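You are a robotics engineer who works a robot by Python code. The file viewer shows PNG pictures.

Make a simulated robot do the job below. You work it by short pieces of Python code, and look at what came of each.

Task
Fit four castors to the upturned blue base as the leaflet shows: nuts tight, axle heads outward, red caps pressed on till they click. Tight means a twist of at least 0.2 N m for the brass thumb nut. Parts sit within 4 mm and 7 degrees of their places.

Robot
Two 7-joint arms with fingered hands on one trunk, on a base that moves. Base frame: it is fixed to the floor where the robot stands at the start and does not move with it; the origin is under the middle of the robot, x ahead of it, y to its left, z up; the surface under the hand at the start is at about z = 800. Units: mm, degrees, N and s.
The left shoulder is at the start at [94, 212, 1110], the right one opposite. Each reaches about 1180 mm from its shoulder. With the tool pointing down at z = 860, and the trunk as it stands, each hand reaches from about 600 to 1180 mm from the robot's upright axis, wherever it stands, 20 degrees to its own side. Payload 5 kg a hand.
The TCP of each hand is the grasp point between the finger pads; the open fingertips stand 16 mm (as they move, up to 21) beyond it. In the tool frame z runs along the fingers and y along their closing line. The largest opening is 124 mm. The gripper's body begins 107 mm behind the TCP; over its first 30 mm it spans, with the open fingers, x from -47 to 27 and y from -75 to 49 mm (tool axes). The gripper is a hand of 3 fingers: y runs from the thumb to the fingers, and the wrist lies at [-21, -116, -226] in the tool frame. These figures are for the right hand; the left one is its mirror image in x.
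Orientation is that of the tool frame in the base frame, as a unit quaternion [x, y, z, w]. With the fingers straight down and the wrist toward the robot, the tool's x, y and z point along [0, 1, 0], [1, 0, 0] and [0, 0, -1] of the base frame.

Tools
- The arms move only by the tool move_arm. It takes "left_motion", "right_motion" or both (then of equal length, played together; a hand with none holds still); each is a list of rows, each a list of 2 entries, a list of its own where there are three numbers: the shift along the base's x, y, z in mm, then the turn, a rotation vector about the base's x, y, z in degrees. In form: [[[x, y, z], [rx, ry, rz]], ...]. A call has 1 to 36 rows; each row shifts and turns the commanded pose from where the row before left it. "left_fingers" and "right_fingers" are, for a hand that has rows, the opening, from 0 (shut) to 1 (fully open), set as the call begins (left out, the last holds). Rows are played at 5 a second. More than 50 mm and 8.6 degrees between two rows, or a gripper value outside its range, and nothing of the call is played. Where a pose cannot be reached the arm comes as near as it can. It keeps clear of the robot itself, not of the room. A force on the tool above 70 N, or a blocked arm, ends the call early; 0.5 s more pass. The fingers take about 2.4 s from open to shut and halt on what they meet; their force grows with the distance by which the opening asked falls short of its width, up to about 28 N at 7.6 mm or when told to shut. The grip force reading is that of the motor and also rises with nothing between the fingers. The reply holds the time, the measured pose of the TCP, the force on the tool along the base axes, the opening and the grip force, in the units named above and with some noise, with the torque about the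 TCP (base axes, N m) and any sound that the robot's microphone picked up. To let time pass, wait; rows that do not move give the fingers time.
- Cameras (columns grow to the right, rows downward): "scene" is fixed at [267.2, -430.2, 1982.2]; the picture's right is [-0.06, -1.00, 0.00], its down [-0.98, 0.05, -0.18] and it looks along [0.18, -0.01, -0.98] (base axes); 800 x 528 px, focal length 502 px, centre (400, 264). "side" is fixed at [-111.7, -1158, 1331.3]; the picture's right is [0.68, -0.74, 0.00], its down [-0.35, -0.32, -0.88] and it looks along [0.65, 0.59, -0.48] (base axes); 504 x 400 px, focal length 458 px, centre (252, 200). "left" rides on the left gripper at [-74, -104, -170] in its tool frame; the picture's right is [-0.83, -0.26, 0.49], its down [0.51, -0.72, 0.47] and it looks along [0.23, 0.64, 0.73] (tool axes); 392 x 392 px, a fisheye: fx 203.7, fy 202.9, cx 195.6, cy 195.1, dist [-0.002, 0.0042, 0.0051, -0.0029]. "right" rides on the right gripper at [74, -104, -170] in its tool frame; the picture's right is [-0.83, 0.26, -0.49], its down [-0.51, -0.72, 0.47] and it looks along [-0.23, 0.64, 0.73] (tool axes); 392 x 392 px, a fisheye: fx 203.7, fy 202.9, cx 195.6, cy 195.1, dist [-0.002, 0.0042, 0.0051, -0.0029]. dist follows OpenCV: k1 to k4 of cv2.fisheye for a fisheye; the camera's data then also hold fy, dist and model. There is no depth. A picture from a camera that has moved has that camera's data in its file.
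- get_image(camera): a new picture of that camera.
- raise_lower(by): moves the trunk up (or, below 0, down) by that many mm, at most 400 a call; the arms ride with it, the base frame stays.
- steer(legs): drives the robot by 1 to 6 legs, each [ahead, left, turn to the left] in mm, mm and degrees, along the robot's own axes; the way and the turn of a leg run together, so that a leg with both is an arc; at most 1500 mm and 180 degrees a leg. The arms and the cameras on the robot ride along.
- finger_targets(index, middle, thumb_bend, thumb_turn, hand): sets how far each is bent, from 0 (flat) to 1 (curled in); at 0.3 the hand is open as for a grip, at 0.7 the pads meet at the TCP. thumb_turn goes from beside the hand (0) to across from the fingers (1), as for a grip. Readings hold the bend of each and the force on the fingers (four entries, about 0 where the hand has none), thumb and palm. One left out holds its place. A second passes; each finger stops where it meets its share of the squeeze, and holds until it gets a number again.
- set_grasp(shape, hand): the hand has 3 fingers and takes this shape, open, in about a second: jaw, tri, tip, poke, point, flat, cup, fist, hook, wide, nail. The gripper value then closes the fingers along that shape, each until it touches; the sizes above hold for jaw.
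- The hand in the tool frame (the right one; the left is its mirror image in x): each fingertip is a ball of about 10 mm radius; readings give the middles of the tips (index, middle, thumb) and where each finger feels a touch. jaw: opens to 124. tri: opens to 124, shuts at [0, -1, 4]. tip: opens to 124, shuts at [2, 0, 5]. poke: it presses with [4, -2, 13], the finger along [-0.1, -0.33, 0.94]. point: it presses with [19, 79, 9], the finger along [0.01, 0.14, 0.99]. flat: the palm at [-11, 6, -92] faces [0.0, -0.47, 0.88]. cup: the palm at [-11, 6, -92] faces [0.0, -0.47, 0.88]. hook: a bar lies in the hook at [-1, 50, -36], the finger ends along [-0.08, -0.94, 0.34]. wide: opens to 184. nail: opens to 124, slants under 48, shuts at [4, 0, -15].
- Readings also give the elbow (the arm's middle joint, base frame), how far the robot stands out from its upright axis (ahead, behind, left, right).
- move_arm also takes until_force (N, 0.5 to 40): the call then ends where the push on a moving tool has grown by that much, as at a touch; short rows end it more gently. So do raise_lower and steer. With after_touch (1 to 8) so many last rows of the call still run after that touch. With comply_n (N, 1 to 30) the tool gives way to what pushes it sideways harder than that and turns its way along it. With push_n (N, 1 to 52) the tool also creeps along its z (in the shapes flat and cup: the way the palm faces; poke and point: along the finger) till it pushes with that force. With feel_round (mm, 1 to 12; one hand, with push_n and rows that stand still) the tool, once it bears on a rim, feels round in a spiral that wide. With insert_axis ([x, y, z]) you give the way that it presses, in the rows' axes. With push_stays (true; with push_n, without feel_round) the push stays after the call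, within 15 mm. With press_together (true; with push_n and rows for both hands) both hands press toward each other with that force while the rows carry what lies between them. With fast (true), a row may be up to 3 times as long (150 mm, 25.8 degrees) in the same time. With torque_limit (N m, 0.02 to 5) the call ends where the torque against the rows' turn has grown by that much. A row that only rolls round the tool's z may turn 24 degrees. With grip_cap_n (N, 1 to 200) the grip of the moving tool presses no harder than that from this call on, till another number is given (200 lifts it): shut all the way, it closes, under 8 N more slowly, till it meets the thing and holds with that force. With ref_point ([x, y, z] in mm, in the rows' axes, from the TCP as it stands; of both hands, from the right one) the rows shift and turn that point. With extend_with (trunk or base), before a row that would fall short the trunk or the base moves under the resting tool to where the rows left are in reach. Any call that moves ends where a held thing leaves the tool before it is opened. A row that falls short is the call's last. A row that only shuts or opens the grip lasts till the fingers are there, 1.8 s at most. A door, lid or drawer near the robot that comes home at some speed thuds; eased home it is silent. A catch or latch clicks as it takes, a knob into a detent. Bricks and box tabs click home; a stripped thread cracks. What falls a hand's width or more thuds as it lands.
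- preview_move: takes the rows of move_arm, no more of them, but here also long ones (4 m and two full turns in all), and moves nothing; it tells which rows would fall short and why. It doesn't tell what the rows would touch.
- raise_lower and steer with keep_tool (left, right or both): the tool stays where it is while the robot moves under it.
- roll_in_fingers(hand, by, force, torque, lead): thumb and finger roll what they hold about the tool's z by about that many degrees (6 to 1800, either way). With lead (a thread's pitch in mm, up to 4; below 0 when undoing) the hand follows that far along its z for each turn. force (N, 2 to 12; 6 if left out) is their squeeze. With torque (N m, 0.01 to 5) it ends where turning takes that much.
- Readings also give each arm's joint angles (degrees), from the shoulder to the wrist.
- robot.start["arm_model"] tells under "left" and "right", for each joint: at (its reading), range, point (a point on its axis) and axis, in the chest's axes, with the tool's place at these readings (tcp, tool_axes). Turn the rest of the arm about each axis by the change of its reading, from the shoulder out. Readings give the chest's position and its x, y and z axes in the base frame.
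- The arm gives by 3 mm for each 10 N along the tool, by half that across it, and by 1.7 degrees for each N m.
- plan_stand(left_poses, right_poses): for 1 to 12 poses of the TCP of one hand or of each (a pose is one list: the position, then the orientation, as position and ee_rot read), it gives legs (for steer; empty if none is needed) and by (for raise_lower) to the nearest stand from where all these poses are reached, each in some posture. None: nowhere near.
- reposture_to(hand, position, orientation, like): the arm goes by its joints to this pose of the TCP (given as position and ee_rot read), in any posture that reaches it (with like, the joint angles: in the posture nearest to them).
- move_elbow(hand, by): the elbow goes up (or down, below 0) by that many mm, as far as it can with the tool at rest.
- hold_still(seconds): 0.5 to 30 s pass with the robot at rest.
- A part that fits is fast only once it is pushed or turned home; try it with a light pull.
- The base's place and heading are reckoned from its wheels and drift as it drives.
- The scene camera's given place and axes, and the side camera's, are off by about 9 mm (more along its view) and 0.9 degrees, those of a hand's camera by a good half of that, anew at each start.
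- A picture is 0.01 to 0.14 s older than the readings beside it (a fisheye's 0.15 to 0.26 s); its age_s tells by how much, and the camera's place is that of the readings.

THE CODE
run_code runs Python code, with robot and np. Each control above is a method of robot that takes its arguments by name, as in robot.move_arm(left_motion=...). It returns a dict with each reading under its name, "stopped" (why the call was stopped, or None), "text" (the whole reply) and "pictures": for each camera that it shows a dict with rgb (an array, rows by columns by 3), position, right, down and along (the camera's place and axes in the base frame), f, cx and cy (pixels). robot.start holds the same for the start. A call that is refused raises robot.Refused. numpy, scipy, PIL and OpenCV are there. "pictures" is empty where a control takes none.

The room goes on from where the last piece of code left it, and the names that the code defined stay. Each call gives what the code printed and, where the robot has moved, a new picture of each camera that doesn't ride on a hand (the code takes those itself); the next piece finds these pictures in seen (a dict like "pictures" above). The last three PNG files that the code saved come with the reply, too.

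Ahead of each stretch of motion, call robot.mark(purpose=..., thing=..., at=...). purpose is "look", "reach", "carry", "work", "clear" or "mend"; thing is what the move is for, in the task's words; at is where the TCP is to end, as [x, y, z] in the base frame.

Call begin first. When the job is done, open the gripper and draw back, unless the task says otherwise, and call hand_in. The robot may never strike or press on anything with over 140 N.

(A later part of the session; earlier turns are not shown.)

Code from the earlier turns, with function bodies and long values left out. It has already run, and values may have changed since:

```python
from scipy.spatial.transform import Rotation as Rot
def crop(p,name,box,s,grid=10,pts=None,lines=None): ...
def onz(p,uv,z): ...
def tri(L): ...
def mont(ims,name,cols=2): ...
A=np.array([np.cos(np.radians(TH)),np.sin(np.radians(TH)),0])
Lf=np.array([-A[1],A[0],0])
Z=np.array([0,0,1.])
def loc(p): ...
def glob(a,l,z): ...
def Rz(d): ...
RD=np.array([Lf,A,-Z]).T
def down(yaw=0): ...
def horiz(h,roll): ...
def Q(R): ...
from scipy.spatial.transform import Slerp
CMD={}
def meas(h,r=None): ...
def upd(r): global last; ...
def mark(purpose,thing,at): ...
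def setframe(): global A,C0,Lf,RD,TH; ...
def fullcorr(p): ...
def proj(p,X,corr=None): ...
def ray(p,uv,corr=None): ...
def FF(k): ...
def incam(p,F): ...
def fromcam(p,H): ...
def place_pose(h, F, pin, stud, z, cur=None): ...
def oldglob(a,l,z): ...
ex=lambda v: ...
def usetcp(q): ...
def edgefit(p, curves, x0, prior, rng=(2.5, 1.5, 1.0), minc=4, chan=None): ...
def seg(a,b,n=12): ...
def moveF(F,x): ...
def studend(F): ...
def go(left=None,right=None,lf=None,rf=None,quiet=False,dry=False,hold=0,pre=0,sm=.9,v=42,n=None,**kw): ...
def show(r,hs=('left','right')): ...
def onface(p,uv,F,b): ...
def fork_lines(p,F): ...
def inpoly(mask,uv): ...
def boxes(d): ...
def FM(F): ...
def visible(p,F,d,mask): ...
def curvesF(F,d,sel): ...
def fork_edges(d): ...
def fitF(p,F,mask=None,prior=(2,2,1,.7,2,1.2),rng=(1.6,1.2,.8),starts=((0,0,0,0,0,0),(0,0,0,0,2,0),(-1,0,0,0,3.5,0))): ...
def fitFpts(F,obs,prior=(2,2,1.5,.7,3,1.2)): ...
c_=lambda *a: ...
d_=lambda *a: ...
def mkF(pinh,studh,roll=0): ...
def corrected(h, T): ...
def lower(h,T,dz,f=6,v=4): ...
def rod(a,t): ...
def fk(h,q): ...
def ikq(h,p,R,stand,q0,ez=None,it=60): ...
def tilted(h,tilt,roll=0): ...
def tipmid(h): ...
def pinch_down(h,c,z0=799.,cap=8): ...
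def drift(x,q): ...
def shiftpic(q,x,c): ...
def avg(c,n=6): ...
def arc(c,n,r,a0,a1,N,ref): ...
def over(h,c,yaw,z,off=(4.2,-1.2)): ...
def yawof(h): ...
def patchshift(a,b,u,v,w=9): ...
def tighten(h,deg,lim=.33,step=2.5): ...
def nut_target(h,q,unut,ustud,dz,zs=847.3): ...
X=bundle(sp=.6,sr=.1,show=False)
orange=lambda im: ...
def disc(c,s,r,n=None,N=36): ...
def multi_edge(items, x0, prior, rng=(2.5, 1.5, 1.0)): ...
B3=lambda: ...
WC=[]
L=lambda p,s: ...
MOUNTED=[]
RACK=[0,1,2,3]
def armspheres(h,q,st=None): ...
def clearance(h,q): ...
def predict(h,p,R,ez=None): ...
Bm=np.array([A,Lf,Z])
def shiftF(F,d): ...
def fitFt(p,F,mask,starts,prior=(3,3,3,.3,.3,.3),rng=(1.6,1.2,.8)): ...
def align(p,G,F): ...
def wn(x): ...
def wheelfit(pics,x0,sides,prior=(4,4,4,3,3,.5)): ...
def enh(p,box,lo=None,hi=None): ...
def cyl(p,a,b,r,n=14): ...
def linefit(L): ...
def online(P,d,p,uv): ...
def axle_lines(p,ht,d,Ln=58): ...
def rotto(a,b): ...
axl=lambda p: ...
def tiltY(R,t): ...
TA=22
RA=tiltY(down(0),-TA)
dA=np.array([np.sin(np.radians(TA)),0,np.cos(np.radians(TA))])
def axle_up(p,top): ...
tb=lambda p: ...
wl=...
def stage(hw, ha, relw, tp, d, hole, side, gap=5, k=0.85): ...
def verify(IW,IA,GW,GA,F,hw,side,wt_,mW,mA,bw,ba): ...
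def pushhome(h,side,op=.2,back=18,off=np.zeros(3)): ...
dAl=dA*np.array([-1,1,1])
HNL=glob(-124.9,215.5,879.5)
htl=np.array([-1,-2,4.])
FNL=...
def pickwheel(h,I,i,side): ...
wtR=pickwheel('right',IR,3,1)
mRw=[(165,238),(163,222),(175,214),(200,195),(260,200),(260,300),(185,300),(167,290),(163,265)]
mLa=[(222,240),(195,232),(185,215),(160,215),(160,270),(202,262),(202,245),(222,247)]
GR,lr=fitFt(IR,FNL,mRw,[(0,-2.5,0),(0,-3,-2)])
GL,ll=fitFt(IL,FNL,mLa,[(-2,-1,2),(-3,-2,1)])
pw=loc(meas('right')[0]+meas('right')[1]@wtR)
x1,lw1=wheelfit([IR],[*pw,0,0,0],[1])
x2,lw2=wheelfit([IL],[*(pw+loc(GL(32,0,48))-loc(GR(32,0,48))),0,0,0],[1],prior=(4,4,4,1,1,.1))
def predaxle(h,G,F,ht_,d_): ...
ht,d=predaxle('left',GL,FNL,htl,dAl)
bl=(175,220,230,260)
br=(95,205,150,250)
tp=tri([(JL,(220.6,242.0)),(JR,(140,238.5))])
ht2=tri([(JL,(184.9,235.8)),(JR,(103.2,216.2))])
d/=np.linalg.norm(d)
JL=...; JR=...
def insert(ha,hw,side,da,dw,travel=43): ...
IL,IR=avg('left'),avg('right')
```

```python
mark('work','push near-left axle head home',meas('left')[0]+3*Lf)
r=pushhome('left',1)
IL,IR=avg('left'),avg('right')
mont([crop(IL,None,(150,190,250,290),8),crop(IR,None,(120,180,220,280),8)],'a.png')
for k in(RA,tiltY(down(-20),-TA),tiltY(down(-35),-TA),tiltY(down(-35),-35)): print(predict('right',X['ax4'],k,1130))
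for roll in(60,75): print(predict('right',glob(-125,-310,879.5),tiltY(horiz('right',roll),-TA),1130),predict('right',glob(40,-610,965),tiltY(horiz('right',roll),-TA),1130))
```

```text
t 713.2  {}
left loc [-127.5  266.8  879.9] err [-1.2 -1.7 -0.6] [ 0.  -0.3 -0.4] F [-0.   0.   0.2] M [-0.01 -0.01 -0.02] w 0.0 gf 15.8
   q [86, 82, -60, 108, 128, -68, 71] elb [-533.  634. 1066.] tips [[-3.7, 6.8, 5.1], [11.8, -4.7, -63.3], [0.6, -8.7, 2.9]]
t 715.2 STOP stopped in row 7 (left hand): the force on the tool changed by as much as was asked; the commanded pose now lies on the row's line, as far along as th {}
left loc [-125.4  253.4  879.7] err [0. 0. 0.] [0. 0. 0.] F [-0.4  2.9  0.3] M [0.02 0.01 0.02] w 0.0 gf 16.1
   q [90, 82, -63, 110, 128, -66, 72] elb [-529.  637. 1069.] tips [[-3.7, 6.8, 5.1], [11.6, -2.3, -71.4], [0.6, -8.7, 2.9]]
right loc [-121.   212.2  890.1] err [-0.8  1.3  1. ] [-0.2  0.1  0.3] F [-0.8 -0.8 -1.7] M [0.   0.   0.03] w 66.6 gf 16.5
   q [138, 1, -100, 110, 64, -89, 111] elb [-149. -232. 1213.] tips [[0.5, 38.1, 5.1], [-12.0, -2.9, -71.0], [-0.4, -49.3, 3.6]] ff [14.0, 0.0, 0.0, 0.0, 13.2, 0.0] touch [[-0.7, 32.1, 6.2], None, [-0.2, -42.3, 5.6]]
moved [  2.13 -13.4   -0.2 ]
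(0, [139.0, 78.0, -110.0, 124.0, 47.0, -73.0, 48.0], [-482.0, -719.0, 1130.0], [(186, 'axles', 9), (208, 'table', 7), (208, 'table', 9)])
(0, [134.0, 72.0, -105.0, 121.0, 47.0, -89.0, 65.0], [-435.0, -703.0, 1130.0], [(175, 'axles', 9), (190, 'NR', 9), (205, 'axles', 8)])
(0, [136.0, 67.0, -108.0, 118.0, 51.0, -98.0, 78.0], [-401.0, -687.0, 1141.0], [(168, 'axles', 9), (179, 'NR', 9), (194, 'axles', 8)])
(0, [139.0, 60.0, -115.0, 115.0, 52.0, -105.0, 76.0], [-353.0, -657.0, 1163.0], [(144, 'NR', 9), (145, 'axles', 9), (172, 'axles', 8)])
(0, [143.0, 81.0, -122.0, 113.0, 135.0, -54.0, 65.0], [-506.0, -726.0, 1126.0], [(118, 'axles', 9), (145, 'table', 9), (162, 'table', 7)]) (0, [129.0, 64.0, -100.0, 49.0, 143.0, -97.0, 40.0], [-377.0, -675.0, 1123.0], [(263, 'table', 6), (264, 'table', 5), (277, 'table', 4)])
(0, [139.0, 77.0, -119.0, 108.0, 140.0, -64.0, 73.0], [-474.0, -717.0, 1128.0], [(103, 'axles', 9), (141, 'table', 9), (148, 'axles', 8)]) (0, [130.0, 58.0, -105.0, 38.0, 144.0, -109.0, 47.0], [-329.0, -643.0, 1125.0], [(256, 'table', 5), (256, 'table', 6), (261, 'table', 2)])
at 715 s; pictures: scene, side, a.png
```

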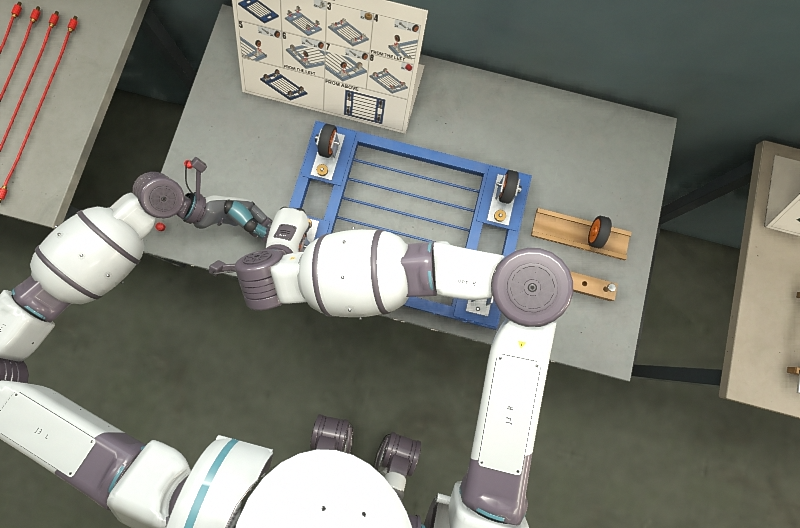

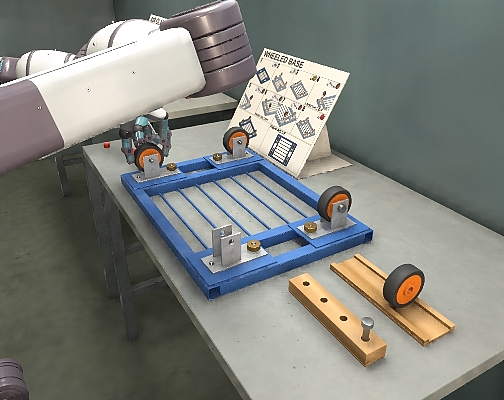

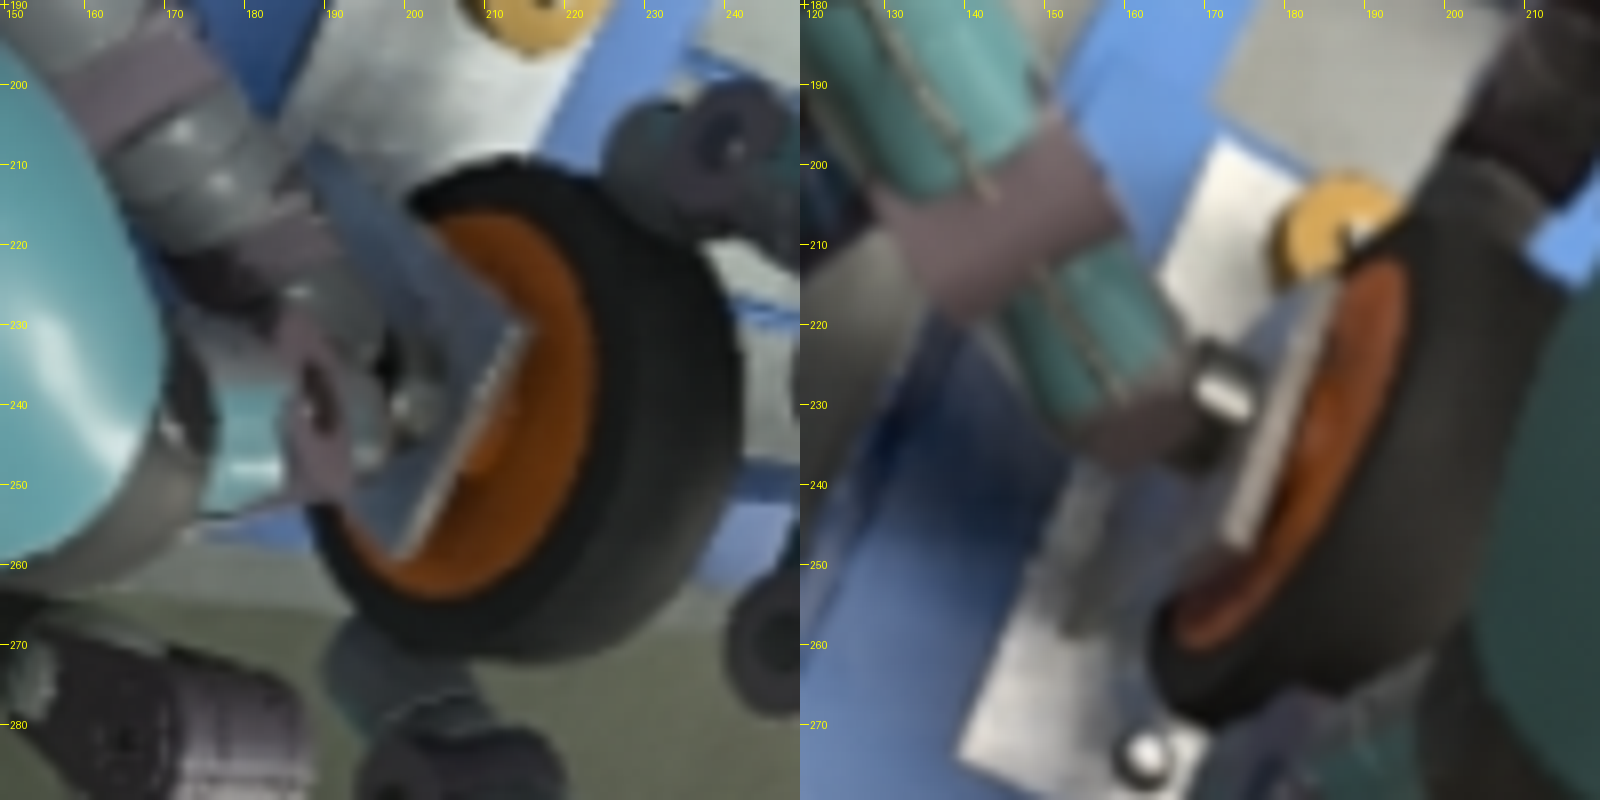

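```python
MOUNTED.append('NL')
mark('clear','near-left wheel',glob(-121,212,955))
r=upd(robot.finger_targets(index=.43,thumb_bend=.39,hand='right')); show(r,('right',))
CMD['left']=meas('left'); pl,Rl=CMD['left']; pr,Rr=CMD['right']
r=go(left=[(pl+25*Lf+6*Z,Rl,14),(pl+55*Lf+40*Z,Rl,26)],right=[(pr+62*Z,Rr,20)],sm=0,quiet=True)
RA=tiltY(down(-8),-TA); mid=Slerp([0,1],Rot.from_matrix([Rl,RD]))(.5).as_matrix()
TAX=X['ax4']+1*Z-3.5*Z-RA@np.array([.85,0,4])-1*Lf; print(loc(TAX))
mark('reach','axle 4',TAX)
L_=[(glob(-70,320,990),mid,20),(glob(90,-40,1000),RD)]; R_=[(glob(-105,140,975),Rr),(glob(-30,-430,960),RA),(TAX+35*Z,RA,20)]
if go(left=L_,right=R_,dry=True):
    r=go(left=L_,right=R_,rf=.27,lf=.78,hold=2)
    IR=avg('right')
    crop(IR,'b.png',(140,205,220,275),11,lines=axle_up(IR,X['ax4']))
```

```text
t 717.0  {}
right loc [-121.2  211.6  888.9] err [-1.   0.7 -0.2] [-0.2  0.3  0.3] F [ 0.1 -0.  -0.3] M [ 0.01 -0.01  0.  ] w 95.8 gf 0.0
   q [138, 1, -100, 110, 64, -89, 111] elb [-149. -231. 1212.] tips [[8.5, 50.9, 5.5], [-12.0, -2.9, -71.0], [-1.9, -58.0, 3.6]]
[ -35.38 -494.6   859.6 ]
22 rows; ['every row is in reach']
t 723.5  {}
left loc [ 91.1 -41.7 999.3] err [ 1.1 -1.7 -0.7] [-0.1  0.2  0.1] F [ 0.1 -0.   0.1] M [-0.03 -0.02 -0.03] w 97.2 gf 0.1
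   q [122, 30, -72, 103, 56, -93, 66] elb [-187.  374. 1099.] tips [[-0.1, 57.7, 5.1], [13.3, -5.4, -57.3], [-0.3, -58.7, 3.6]]
right loc [ -37.4 -493.   894.5] err [-2.   1.6 -0.1] [-0.4  0.2  0.5] F [ 0.1 -0.4  0.1] M [-0.03  0.    0.02] w 32.0 gf 0.0
   q [147, 75, -115, 124, 50, -80, 54] elb [-464. -715. 1153.] tips [[0.3, 25.1, 4.2], [-12.0, -4.5, -56.2], [0.0, -28.3, 4.1]]
at 724 s; pictures: scene, side, b.png
```

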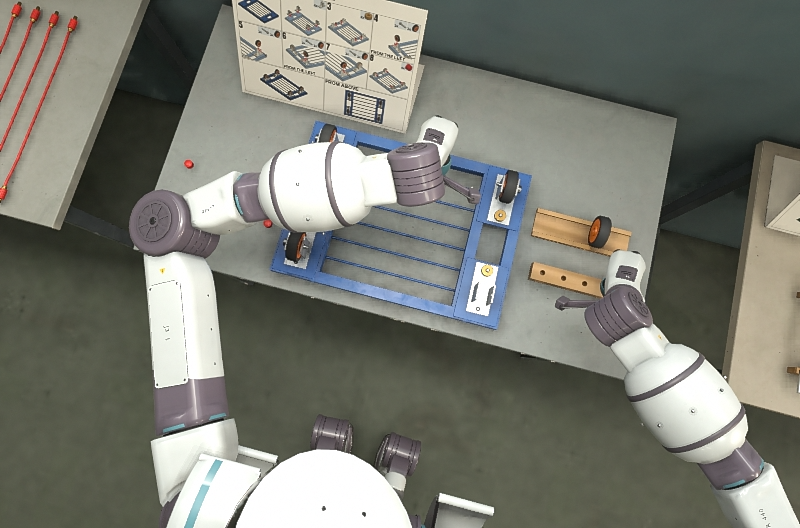

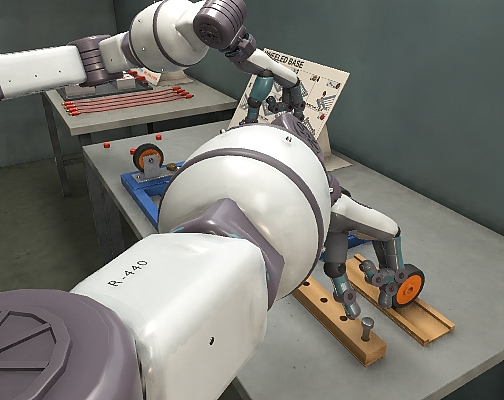

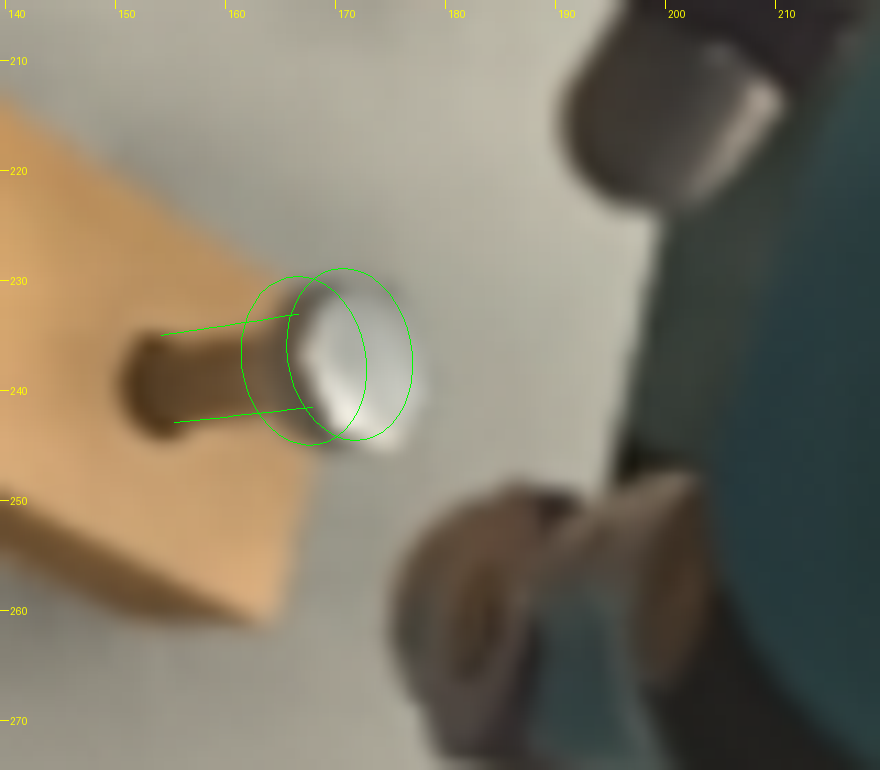

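```python
top=onz(IR,(172.3,237.7),859.0); print(loc(top)); TAX=top-3.5*Z-RA@np.array([.85,-1,4])
c=corrected('right',(TAX,RA))
r=go(right=[(c[0]+15*Z,c[1],12),(c[0],c[1],6)],hold=1,sm=0)
r=go(right=[CMD['right']],rf=0,hold=4,sm=0,grip_cap_n=16)
IR=avg('right'); crop(IR,'c.png',(160,200,230,270),12,lines=axle_up(IR,top))
```

```text
[ -36.46 -495.13  859.  ]
t 724.9  {}
right loc [ -35.3 -494.8  860.2] err [-2.   1.4  0.6] [-0.1  0.5  0.4] F [ 1.  -0.1  0.3] M [-0.03  0.   -0.03] w 32.0 gf 0.0
   q [144, 75, -115, 123, 48, -78, 56] elb [-462. -711. 1144.] tips [[0.3, 25.1, 4.2], [-12.0, -4.5, -56.2], [0.0, -28.3, 4.1]]
t 727.1  {}
right loc [ -35.3 -494.9  860. ] err [-2.   1.3  0.4] [-0.1  0.5  0.4] F [ 0.2 -0.1  0.1] M [ 0.01  0.   -0.02] w 15.4 gf 16.1
   q [144, 75, -115, 123, 48, -78, 56] elb [-462. -711. 1144.] tips [[3.8, 14.5, 4.5], [-13.1, -4.2, -69.9], [0.3, -17.2, 3.2]] ff [14.6, 0.0, 0.1, 0.1, 14.3, 0.0] touch [[2.7, 8.2, 5.3], None, [-0.6, -8.9, 2.7]]
at 727 s; pictures: scene, side, c.png
```

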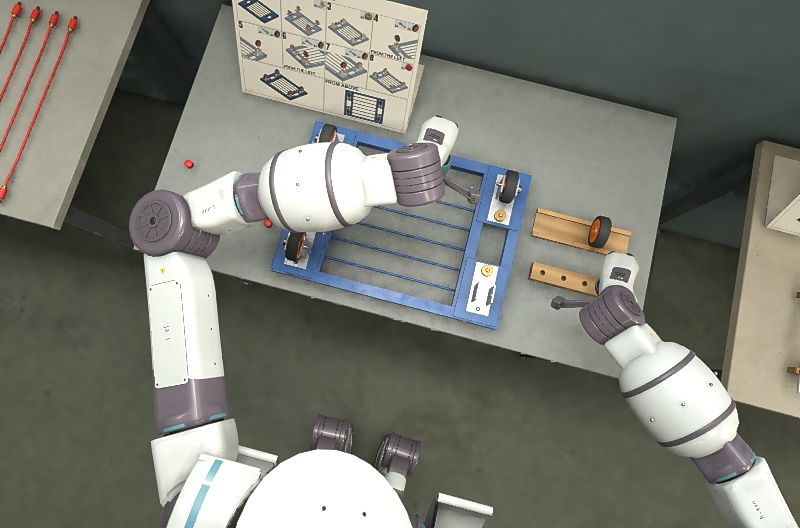

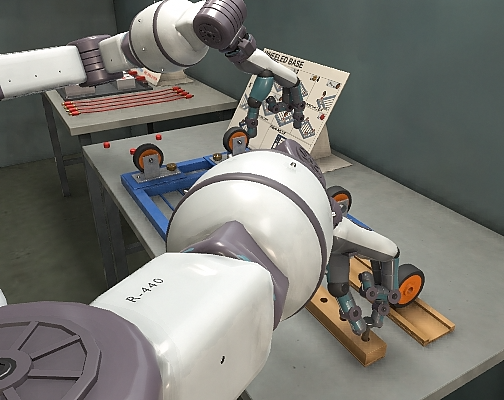

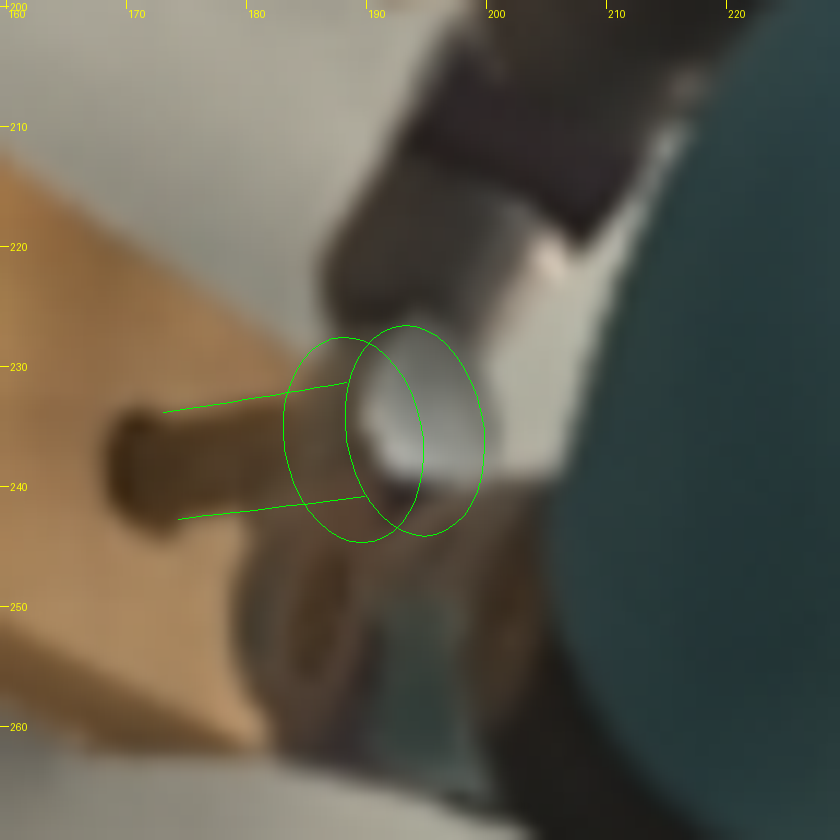

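```python
RI=tiltY(horiz('right',68),-TA); RW=Slerp([0,1],Rot.from_matrix([RA,RI]))(.55).as_matrix(); pw=glob(80,-650,965)
mark('carry','axle 4',pw)
pc,Rc=CMD['right']
r=go(right=[(pc+32*Z,Rc,8)],sm=0,until_force=6)
if not r['stopped']:
    TW=WC[2]+Bm.T@np.array([3.5,0,10])
    mark('reach','wheel 3',TW)
    R_=[(pc+85*Z,Rc,25),(pw,RW,35),(pw+.01*Z,RW,.003)]; L_=[(glob(90,-100,1000),RD,16),(glob(92,-290,990),RD),(glob(92,-435,950),RD),(TW+60*Z,RD,20)]
    if go(left=L_,right=R_,dry=True):
        r=go(right=R_,left=L_,hold=2)
        IL=avg('left'); crop(IL,'a.png',(130,150,330,330),5,lines=wl(IL,WC[2]))
```

```text
t 728.8  {}
right loc [ -35.  -495.1  892.2] err [-1.7  1.1  0.6] [-0.2  0.5  0.4] F [ 0.2 -0.   0.1] M [ 0.01  0.01 -0.01] w 14.2 gf 16.2
   q [145, 75, -114, 123, 50, -80, 54] elb [-464. -713. 1156.] tips [[3.8, 14.5, 4.5], [-13.0, -3.1, -70.8], [0.3, -17.2, 3.2]] ff [14.7, 0.1, 0.1, 0.0, 14.7, 0.1] touch [[3.2, 8.6, 5.2], None, [0.7, -8.5, 2.9]]
16 rows; ['every row is in reach']
t 733.1  {}
left loc [  92.6 -450.7  912.5] err [ 0.3 -1.7  0.9] [-0.1  0.2  0.1] F [-0.2 -0.2 -0.2] M [0.01 0.01 0.04] w 97.2 gf 0.0
   q [128, -17, -90, 58, 57, -82, 78] elb [-169.   -9. 1128.] tips [[-0.1, 57.7, 5.1], [13.3, -5.4, -57.3], [-0.3, -58.7, 3.6]]
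right loc [  78.4 -648.3  965.5] err [-1.6  1.7  0.5] [-0.   0.1  0.3] F [-0.1 -0.2 -0.1] M [0. 0. 0.] w 14.1 gf 15.5
   q [142, 60, -107, 54, 110, -89, 25] elb [-352. -655. 1176.] tips [[3.8, 14.5, 4.5], [-13.0, -3.1, -70.8], [0.3, -17.2, 3.2]] ff [14.8, 0.0, 0.1, 0.1, 14.5, 0.0] touch [[3.1, 9.3, 4.9], None, [1.0, -9.5, 3.6]]
at 733 s; pictures: scene, side, a.png
```

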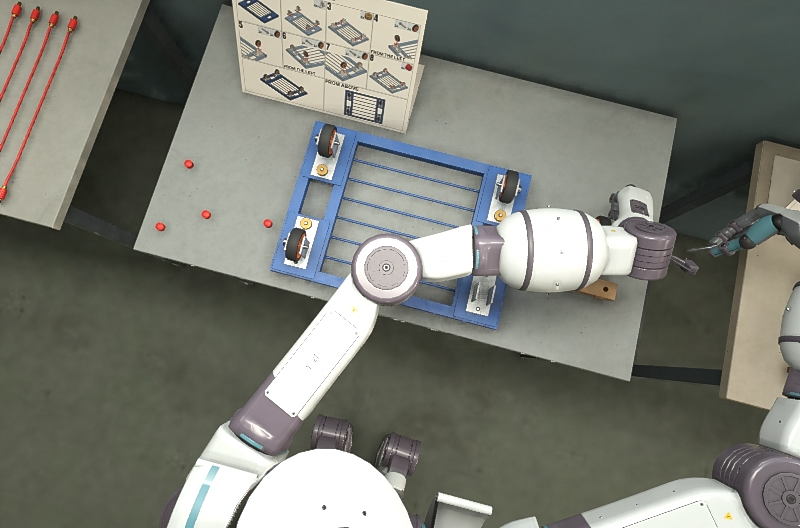

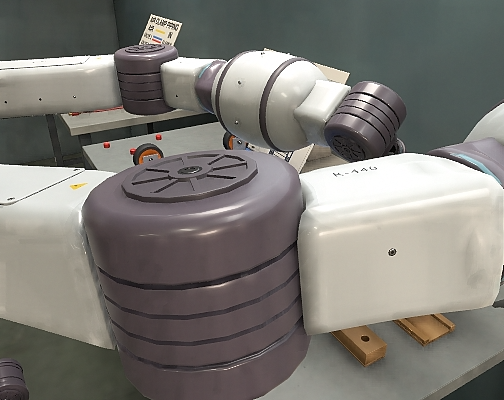

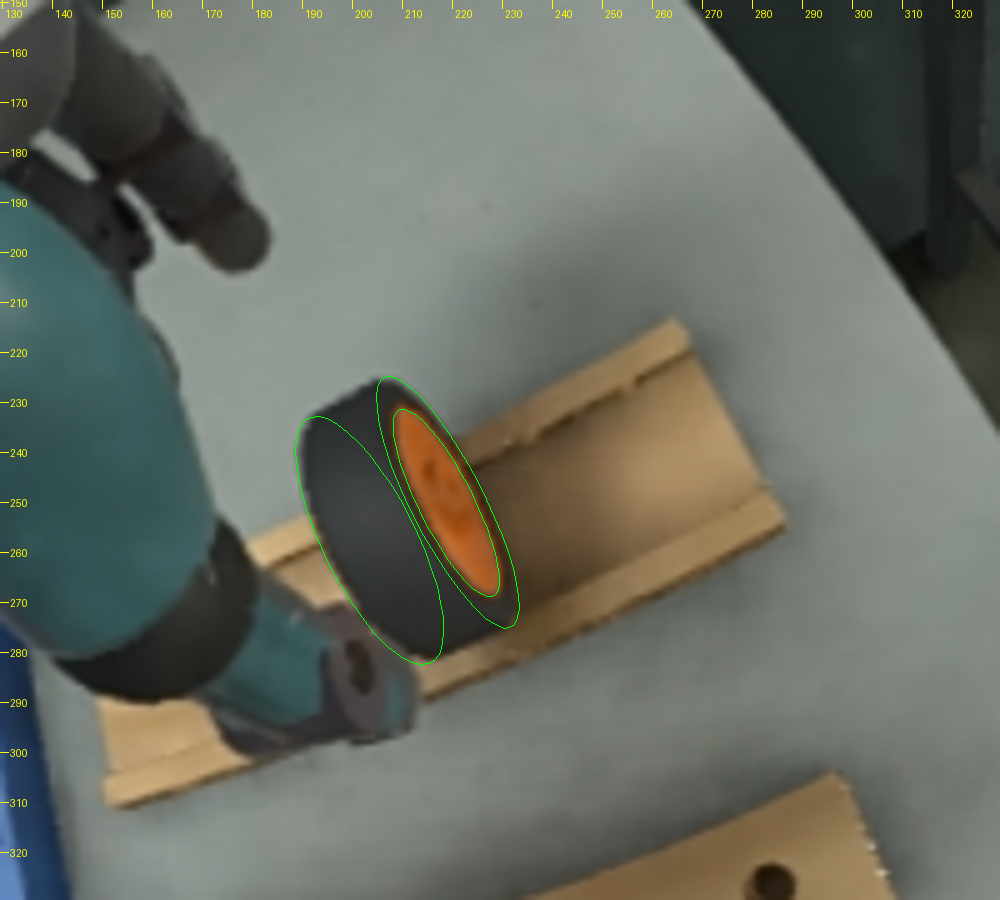

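```python
wtL=pickwheel('left',IL,2,-1)
```

```text
wheel [  89.33 -449.5   841.45   -0.16    0.14   -0.01] [(48, 48, 0.08)]
t 735.5  {}
left loc [  92.9 -449.1  852. ] err [-0.1 -0.4  0.3] [-0.1  0.2  0.1] F [-0.2 -0.2  1.9] M [-0.    0.01  0.02] w 97.2 gf 0.1
   q [124, -17, -92, 58, 54, -79, 80] elb [-173.  -10. 1096.] tips [[-0.1, 57.7, 5.1], [13.3, -5.4, -57.3], [-0.3, -58.7, 3.6]] ff [0.0, 1.1, 0.0, 0.2, 0.0, 0.0] touch [None, [10.1, 1.7, -28.4], None]
t 738.6  {}
left loc [  93.1 -449.   852. ] err [ 0.1 -0.3  1.8] [-0.1  0.2  0.1] F [ 0.  -0.4  2.2] M [ 0.03  0.04 -0.03] w 66.2 gf 16.1
   q [124, -17, -92, 58, 54, -79, 80] elb [-173.  -10. 1096.] tips [[-0.2, 38.4, 4.8], [12.7, -4.1, -69.9], [0.2, -51.1, 3.3]] ff [15.5, 0.0, 0.1, 0.1, 15.4, 0.0] touch [[0.0, 30.9, 4.6], None, [0.3, -42.4, 5.9]]
wheel [  87.43 -449.9   842.9    -0.57    0.32    0.01] [(48, 48, 0.1)]
in tool [-0.87 -5.63  9.12]
at 739 s; pictures: scene, side, a.png
```

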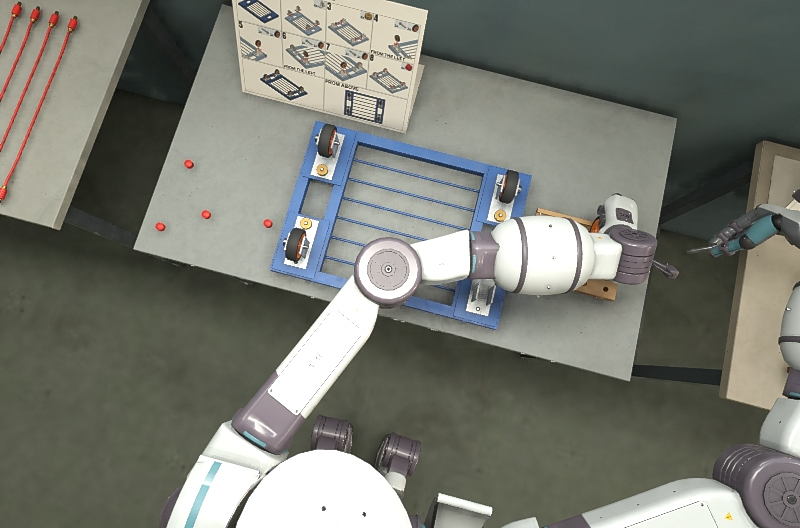

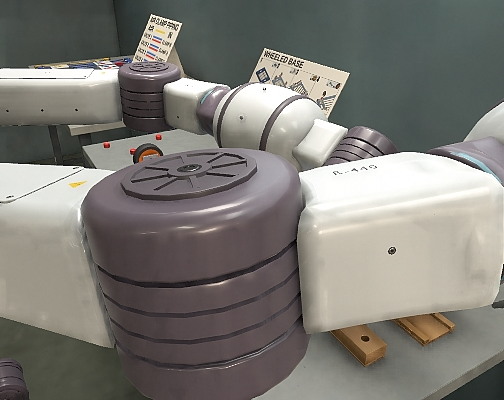

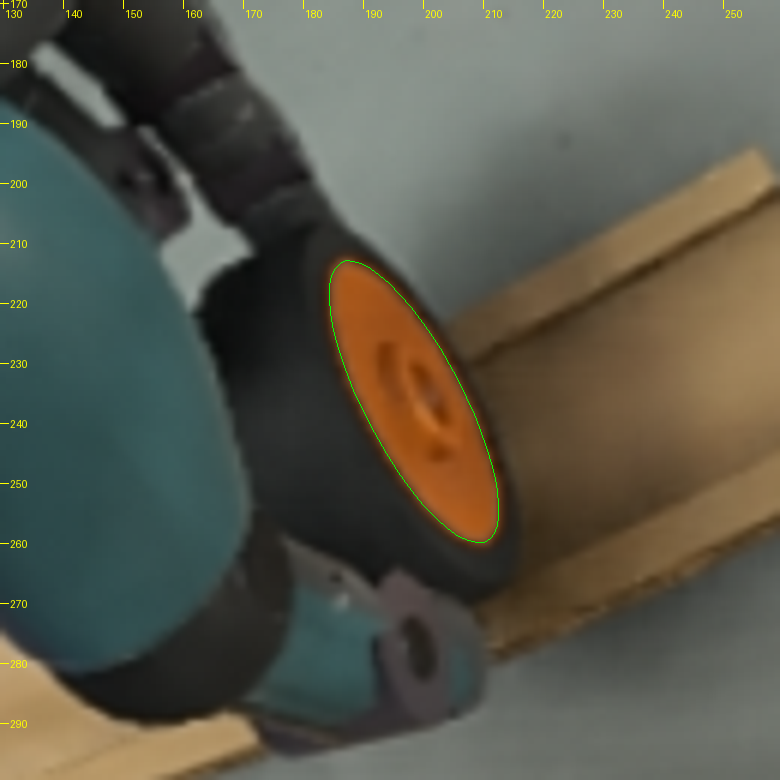

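```python
RACK.remove(2)
HNR=glob(-124.9,-215,879.5); FNR=mkF(glob(-157,-215,831.5),glob(-67,-215,831.5))
TWl=HNR+58*Z-RD@wtL-1*Lf; ht_t=np.array([1.8,-.8,3.6]); TAr=HNR-(19.1+23)*Lf-RI@(ht_t+50.5*dA); pc,Rc=CMD['left']
mark('carry','wheel 3 and axle 4 to the near-right fork',TWl)
L_=[(pc+25*Z,RD,12),(glob(75,-435,955),RD,32),(glob(-108,-232,962),RD),(TWl+4*Z,RD,20),(TWl,RD,1.2)]
R_=[(pw+Bm.T@np.array([-15,10,0]),RW,3),(glob(-115,-380,930),RI,40),(TAr,RI,22)]
if go(left=L_,right=R_,dry=True):
    r=go(left=L_,right=R_,hold=2)
    IL,IR=avg('left'),avg('right')
    crop(IL,'a.png',(130,150,320,320),5.5,lines=fork_lines(IL,FNR)); crop(IR,'b.png',(60,160,230,320),6,lines=fork_lines(IR,FNR))
```

```text
20 rows; ['every row is in reach']
t 743.1  {}
left loc [-120.6 -215.   946.7] err [-1.4  0.2  0.1] [-0.1  0.2  0.1] F [ 0.  -0.6 -1.1] M [ 0.01  0.01 -0.01] w 66.1 gf 15.8
   q [129, 13, -86, 119, 60, -101, 102] elb [-147.  243. 1158.] tips [[-0.2, 38.4, 4.8], [12.4, -1.6, -71.0], [-0.4, -49.5, 3.8]] ff [15.3, 0.0, 0.0, 0.1, 14.7, 0.1] touch [[0.3, 30.8, 6.0], None, [-0.8, -43.5, 6.5]]
right loc [-126.7 -310.5  879.4] err [-1.8  1.1  0.8] [ 0.4 -0.1  0.4] F [-0.1  0.3 -0.4] M [-0.04 -0.02  0.01] w 13.0 gf 16.5
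   q [128, 79, -107, 110, 135, -61, 70] elb [-494. -722. 1108.] tips [[2.0, 15.4, 4.0], [-13.0, -3.1, -70.8], [0.4, -16.2, 3.0]] ff [14.0, 0.1, 0.1, 0.0, 13.7, 0.0] touch [[2.0, 9.5, 4.7], None, [0.3, -8.9, 3.5]]
at 743 s; pictures: scene, side, a.png, b.png
```

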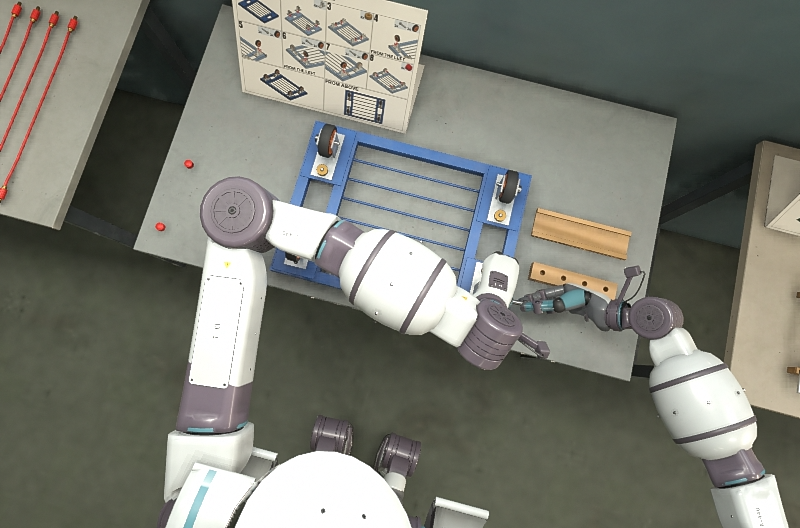

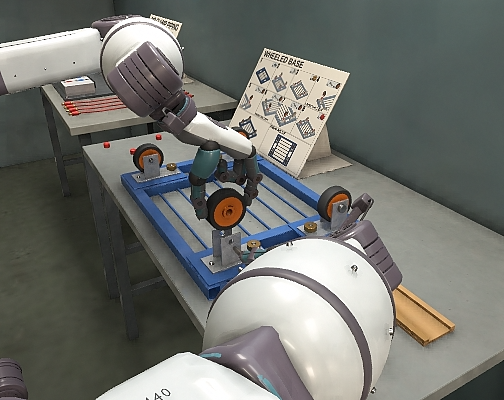

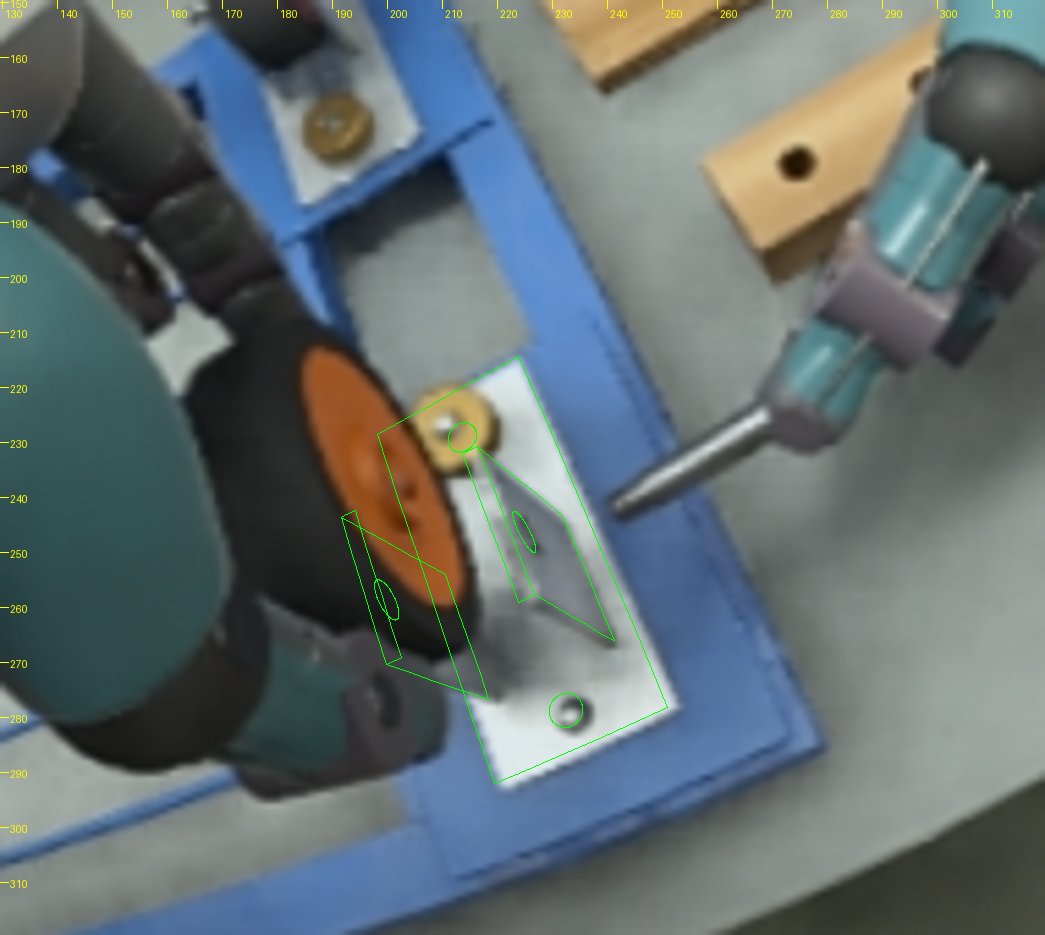

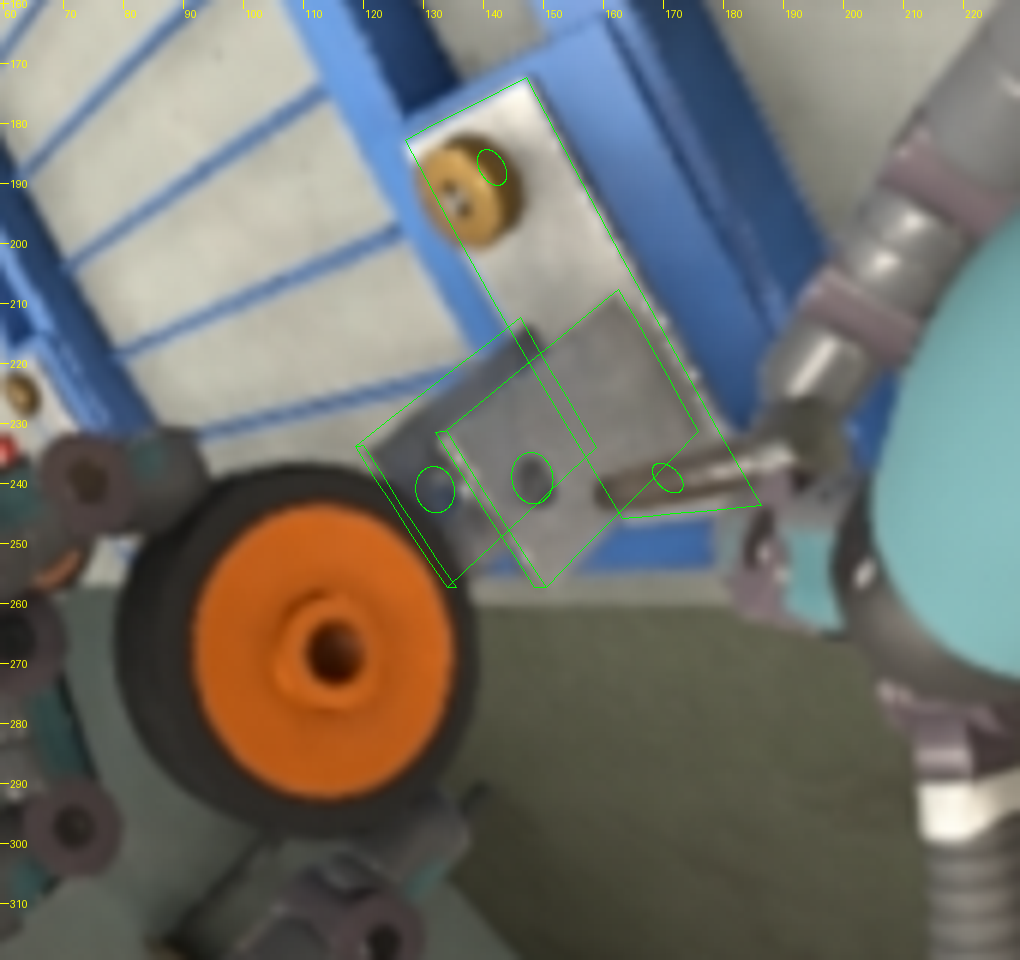

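```python
mLw=[(214,238),(221,225),(208,215),(190,205),(120,200),(120,300),(205,295),(212,280),(217,262)]
mRa=[(156,239),(182,231),(187,215),(220,215),(220,270),(182,265),(180,241),(156,246)]
GL,ll=fitFt(IL,FNR,mLw,[(0,0,0),(-.5,-1.5,0)]); GR,lr=fitFt(IR,FNR,mRa,[(0,0,0),(0,-2,1)])
pw_=loc(meas('left')[0]+meas('left')[1]@wtL); print('wheel by tool',pw_)
x1,lw1=wheelfit([IL],[*pw_,0,0,0],[-1]); x2,lw2=wheelfit([IR],[*(x1[:3]+loc(GR(32,0,48))-loc(GL(32,0,48))),0,0,0],[-1],prior=(4,4,4,1,1,.1))
print('rel L',x1[:3]-loc(GL(32,0,48)),'rel R',x2[:3]-loc(GR(32,0,48)))
JL,JR=align(IL,GL,FNR),align(IR,GR,FNR)
ht,d=predaxle('right',GR,FNR,ht_t,dA)
bl=(232,205,287,252); br=(150,218,205,258)
crop(enh(JL,bl,30,190),'a.png',bl,18,grid=5,lines=axle_lines(JL,ht,d,54)); crop(enh(JR,br,20,190),'b.png',br,18,grid=5,lines=axle_lines(JR,ht,d,54))
```

```text
(0, 0, 0) [-1.93 -0.94 -0.32  0.08 -0.27  1.38] (290, 312, 0.19) hole [-127.  -216.   879.2]
   (-0.5, -1.5, 0) [-1.5   0.52 -0.22  0.11 -0.34  1.37] (295, 317, 0.2) hole [-127.1 -216.   879.3]
   (0, 0, 0) [-1.03 -1.5   1.73  0.22  0.28  0.46] (228, 369, 0.16) hole [-126.  -216.5  881.2]
   (0, -2, 1) [-1.06  0.   -0.09  1.15  0.26  1.32] (240, 369, 0.19) hole [-126.  -217.3  880.4]
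wheel by tool [-126.29 -215.87  937.6 ]
wheel [-126.5  -216.48  937.36    0.18   -0.16    0.01] [(48, 48, 0.09)]
wheel [-125.1  -218.02  938.     -0.41    0.01    0.  ] [(48, 48, 0.09)]
rel L [ 0.49 -0.51 58.19] rel R [ 0.9  -0.76 57.59]
predicted head top [-127.83 -307.68  881.21] dir [ 0.91 57.28 -0.73]
at 743 s; pictures: a.png, b.png
```

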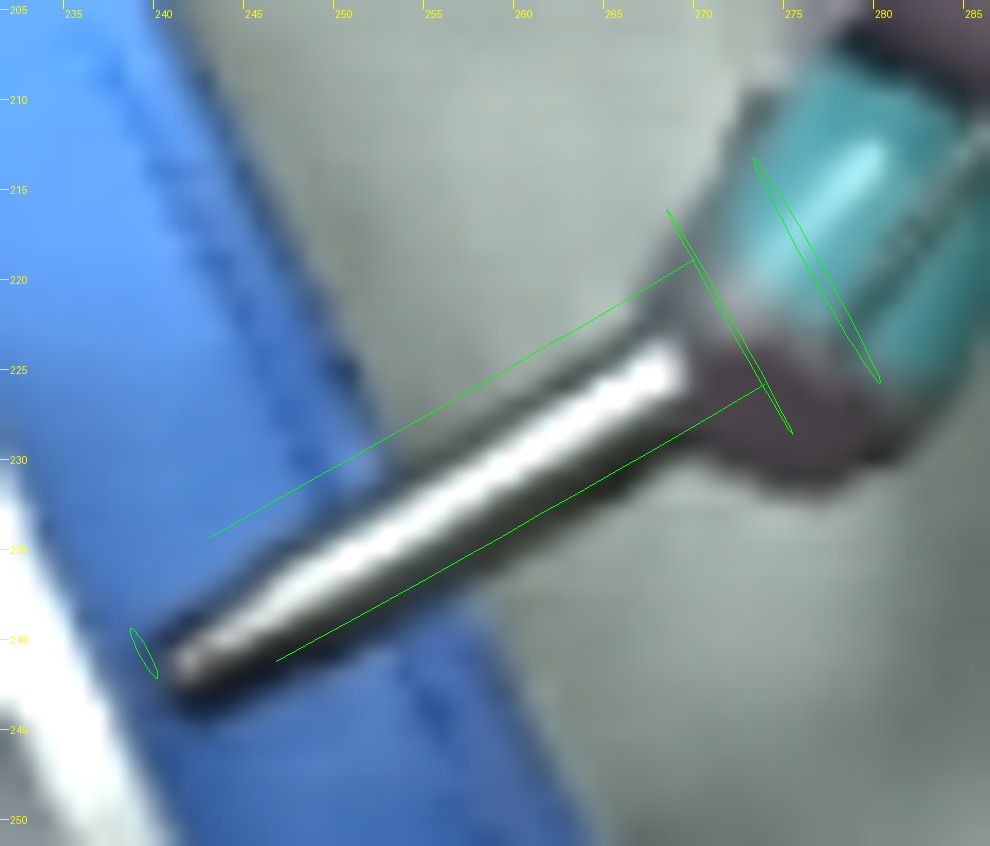

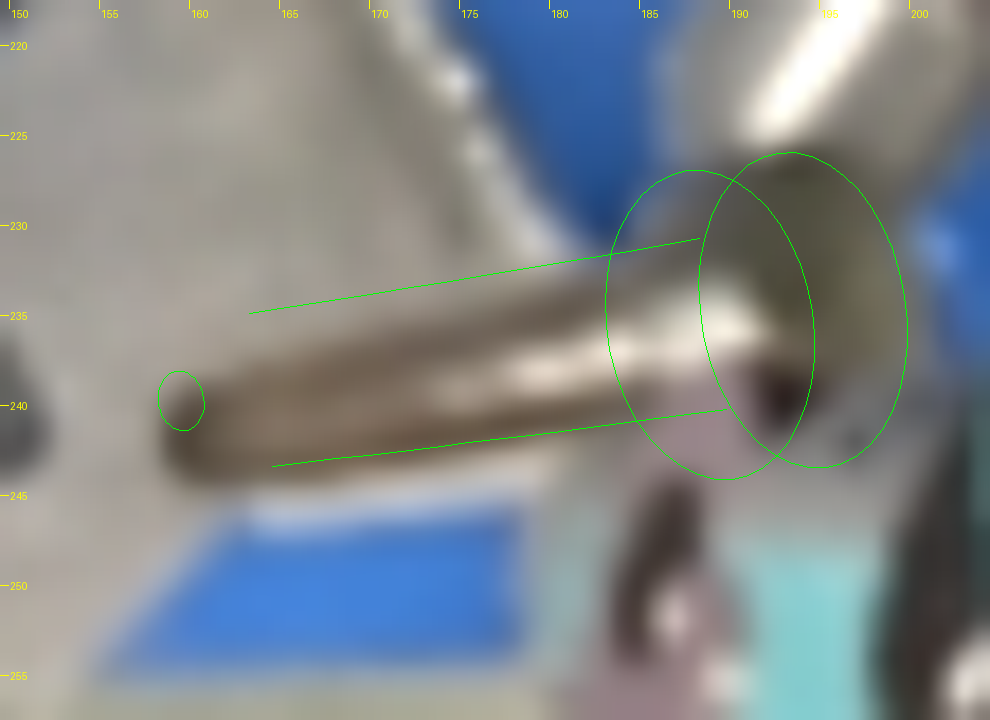

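```python
tp=tri([(JL,(241.2,242.1)),(JR,(160,241.7))]); print(loc(tp),proj(JL,tp[None]),proj(JR,tp[None]))
ht2=tri([(JL,(277.9,220.3)),(JR,(195,234.3))]); print(loc(ht2),proj(JL,ht2[None]),proj(JR,ht2[None]))
d=tp-ht2; print(np.linalg.norm(d)); d/=np.linalg.norm(d); print(np.degrees(Bm@d))
if abs(np.degrees(Bm@d)[[0,2]]).max()<5:
    mark('carry','wheel 3 between the near-right cheeks',HNR-RD@wtL)
    pw_,Rw_=CMD['left']; pa,Ra=CMD['right']; pm=meas('right')[0]; hole=FNR(32,0,48)
    dR=Rot.from_rotvec(.85*Rot.from_matrix(rotto(d,Lf)).as_rotvec()).as_matrix()
    pa2=pa+Rz(1.35)@(hole-24.1*Lf-tp)+((tp-pm)-dR@(tp-pm))
    dw=-Bm.T@np.array([.6,-.55,58.0]); Rw2=Rz(1.2)@Rw_
    r=go(left=[(pw_+dw-Z*(dw@Z)-6*Z,Rw2,4),(pw_+dw,Rw2,5)],right=[(pa2,dR@Ra,3)],sm=0,hold=2,until_force=5)
    IL,IR=avg('left'),avg('right')
    mW=[(188,205),(150,200),(150,300),(205,295),(212,280),(214,260),(205,252),(197,246)]
    GL2,GR2,JL,JR=verify(IL,IR,GL,GR,FNR,'left',-1,wtL,mW,mRa,(190,195,255,250),(128,212,205,272))
```

```text
[-129.46 -254.59  881.58] [[240.66 241.85]] [[160.61 241.89]]
[-128.5  -308.03  879.9 ] [[277.52 220.18]] [[195.47 234.47]]
53.47353921573931
[-1.03 57.26  1.8 ]
t 746.1  {}
left loc [-119.3 -216.   888.1] err [ 0.5 -1.4 -0.5] [-0.   0.2 -0.1] F [-0.6  0.3 -1.5] M [ 0.01  0.   -0.01] w 66.1 gf 15.7
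   q [126, 13, -91, 120, 55, -100, 105] elb [-145.  240. 1122.] tips [[-0.2, 38.4, 4.8], [12.4, -1.6, -71.0], [-1.7, -49.7, 4.5]] ff [15.2, 0.0, 0.0, 0.0, 14.5, 0.0] touch [[0.2, 30.8, 6.1], None, [-0.9, -43.0, 6.0]]
right loc [-123.  -294.6  879.3] err [-1.4  1.5  1.2] [ 0.3 -0.4  0.2] F [-0.3 -0.4 -0.5] M [-0.01 -0.    0.04] w 13.3 gf 15.9
   q [128, 78, -107, 112, 132, -59, 74] elb [-487. -721. 1110.] tips [[3.3, 16.3, 5.9], [-13.0, -3.1, -70.8], [0.4, -16.2, 3.0]] ff [15.3, 0.1, 0.0, 0.0, 14.8, 0.0] touch [[1.9, 8.3, 5.0], None, [0.5, -8.0, 3.0]]
   (0, 0, 0) [ 2.53 -0.35 -1.6   0.09 -1.15 -0.42] (222, 285, 0.22) hole [-124.7 -216.3  877.6]
   (0, 0, 0) [ 0.37  0.17 -0.12 -0.45 -0.01 -0.18] (197, 350, 0.18) hole [-125.6 -217.   880.3]
wheel [-125.25 -216.07  878.82    0.13   -0.23    0.01] [(33, 48, 0.02)]
hub - hole [-0.25 -1.07 -0.68]
at 746 s; pictures: scene, side, a.png, b.png
```

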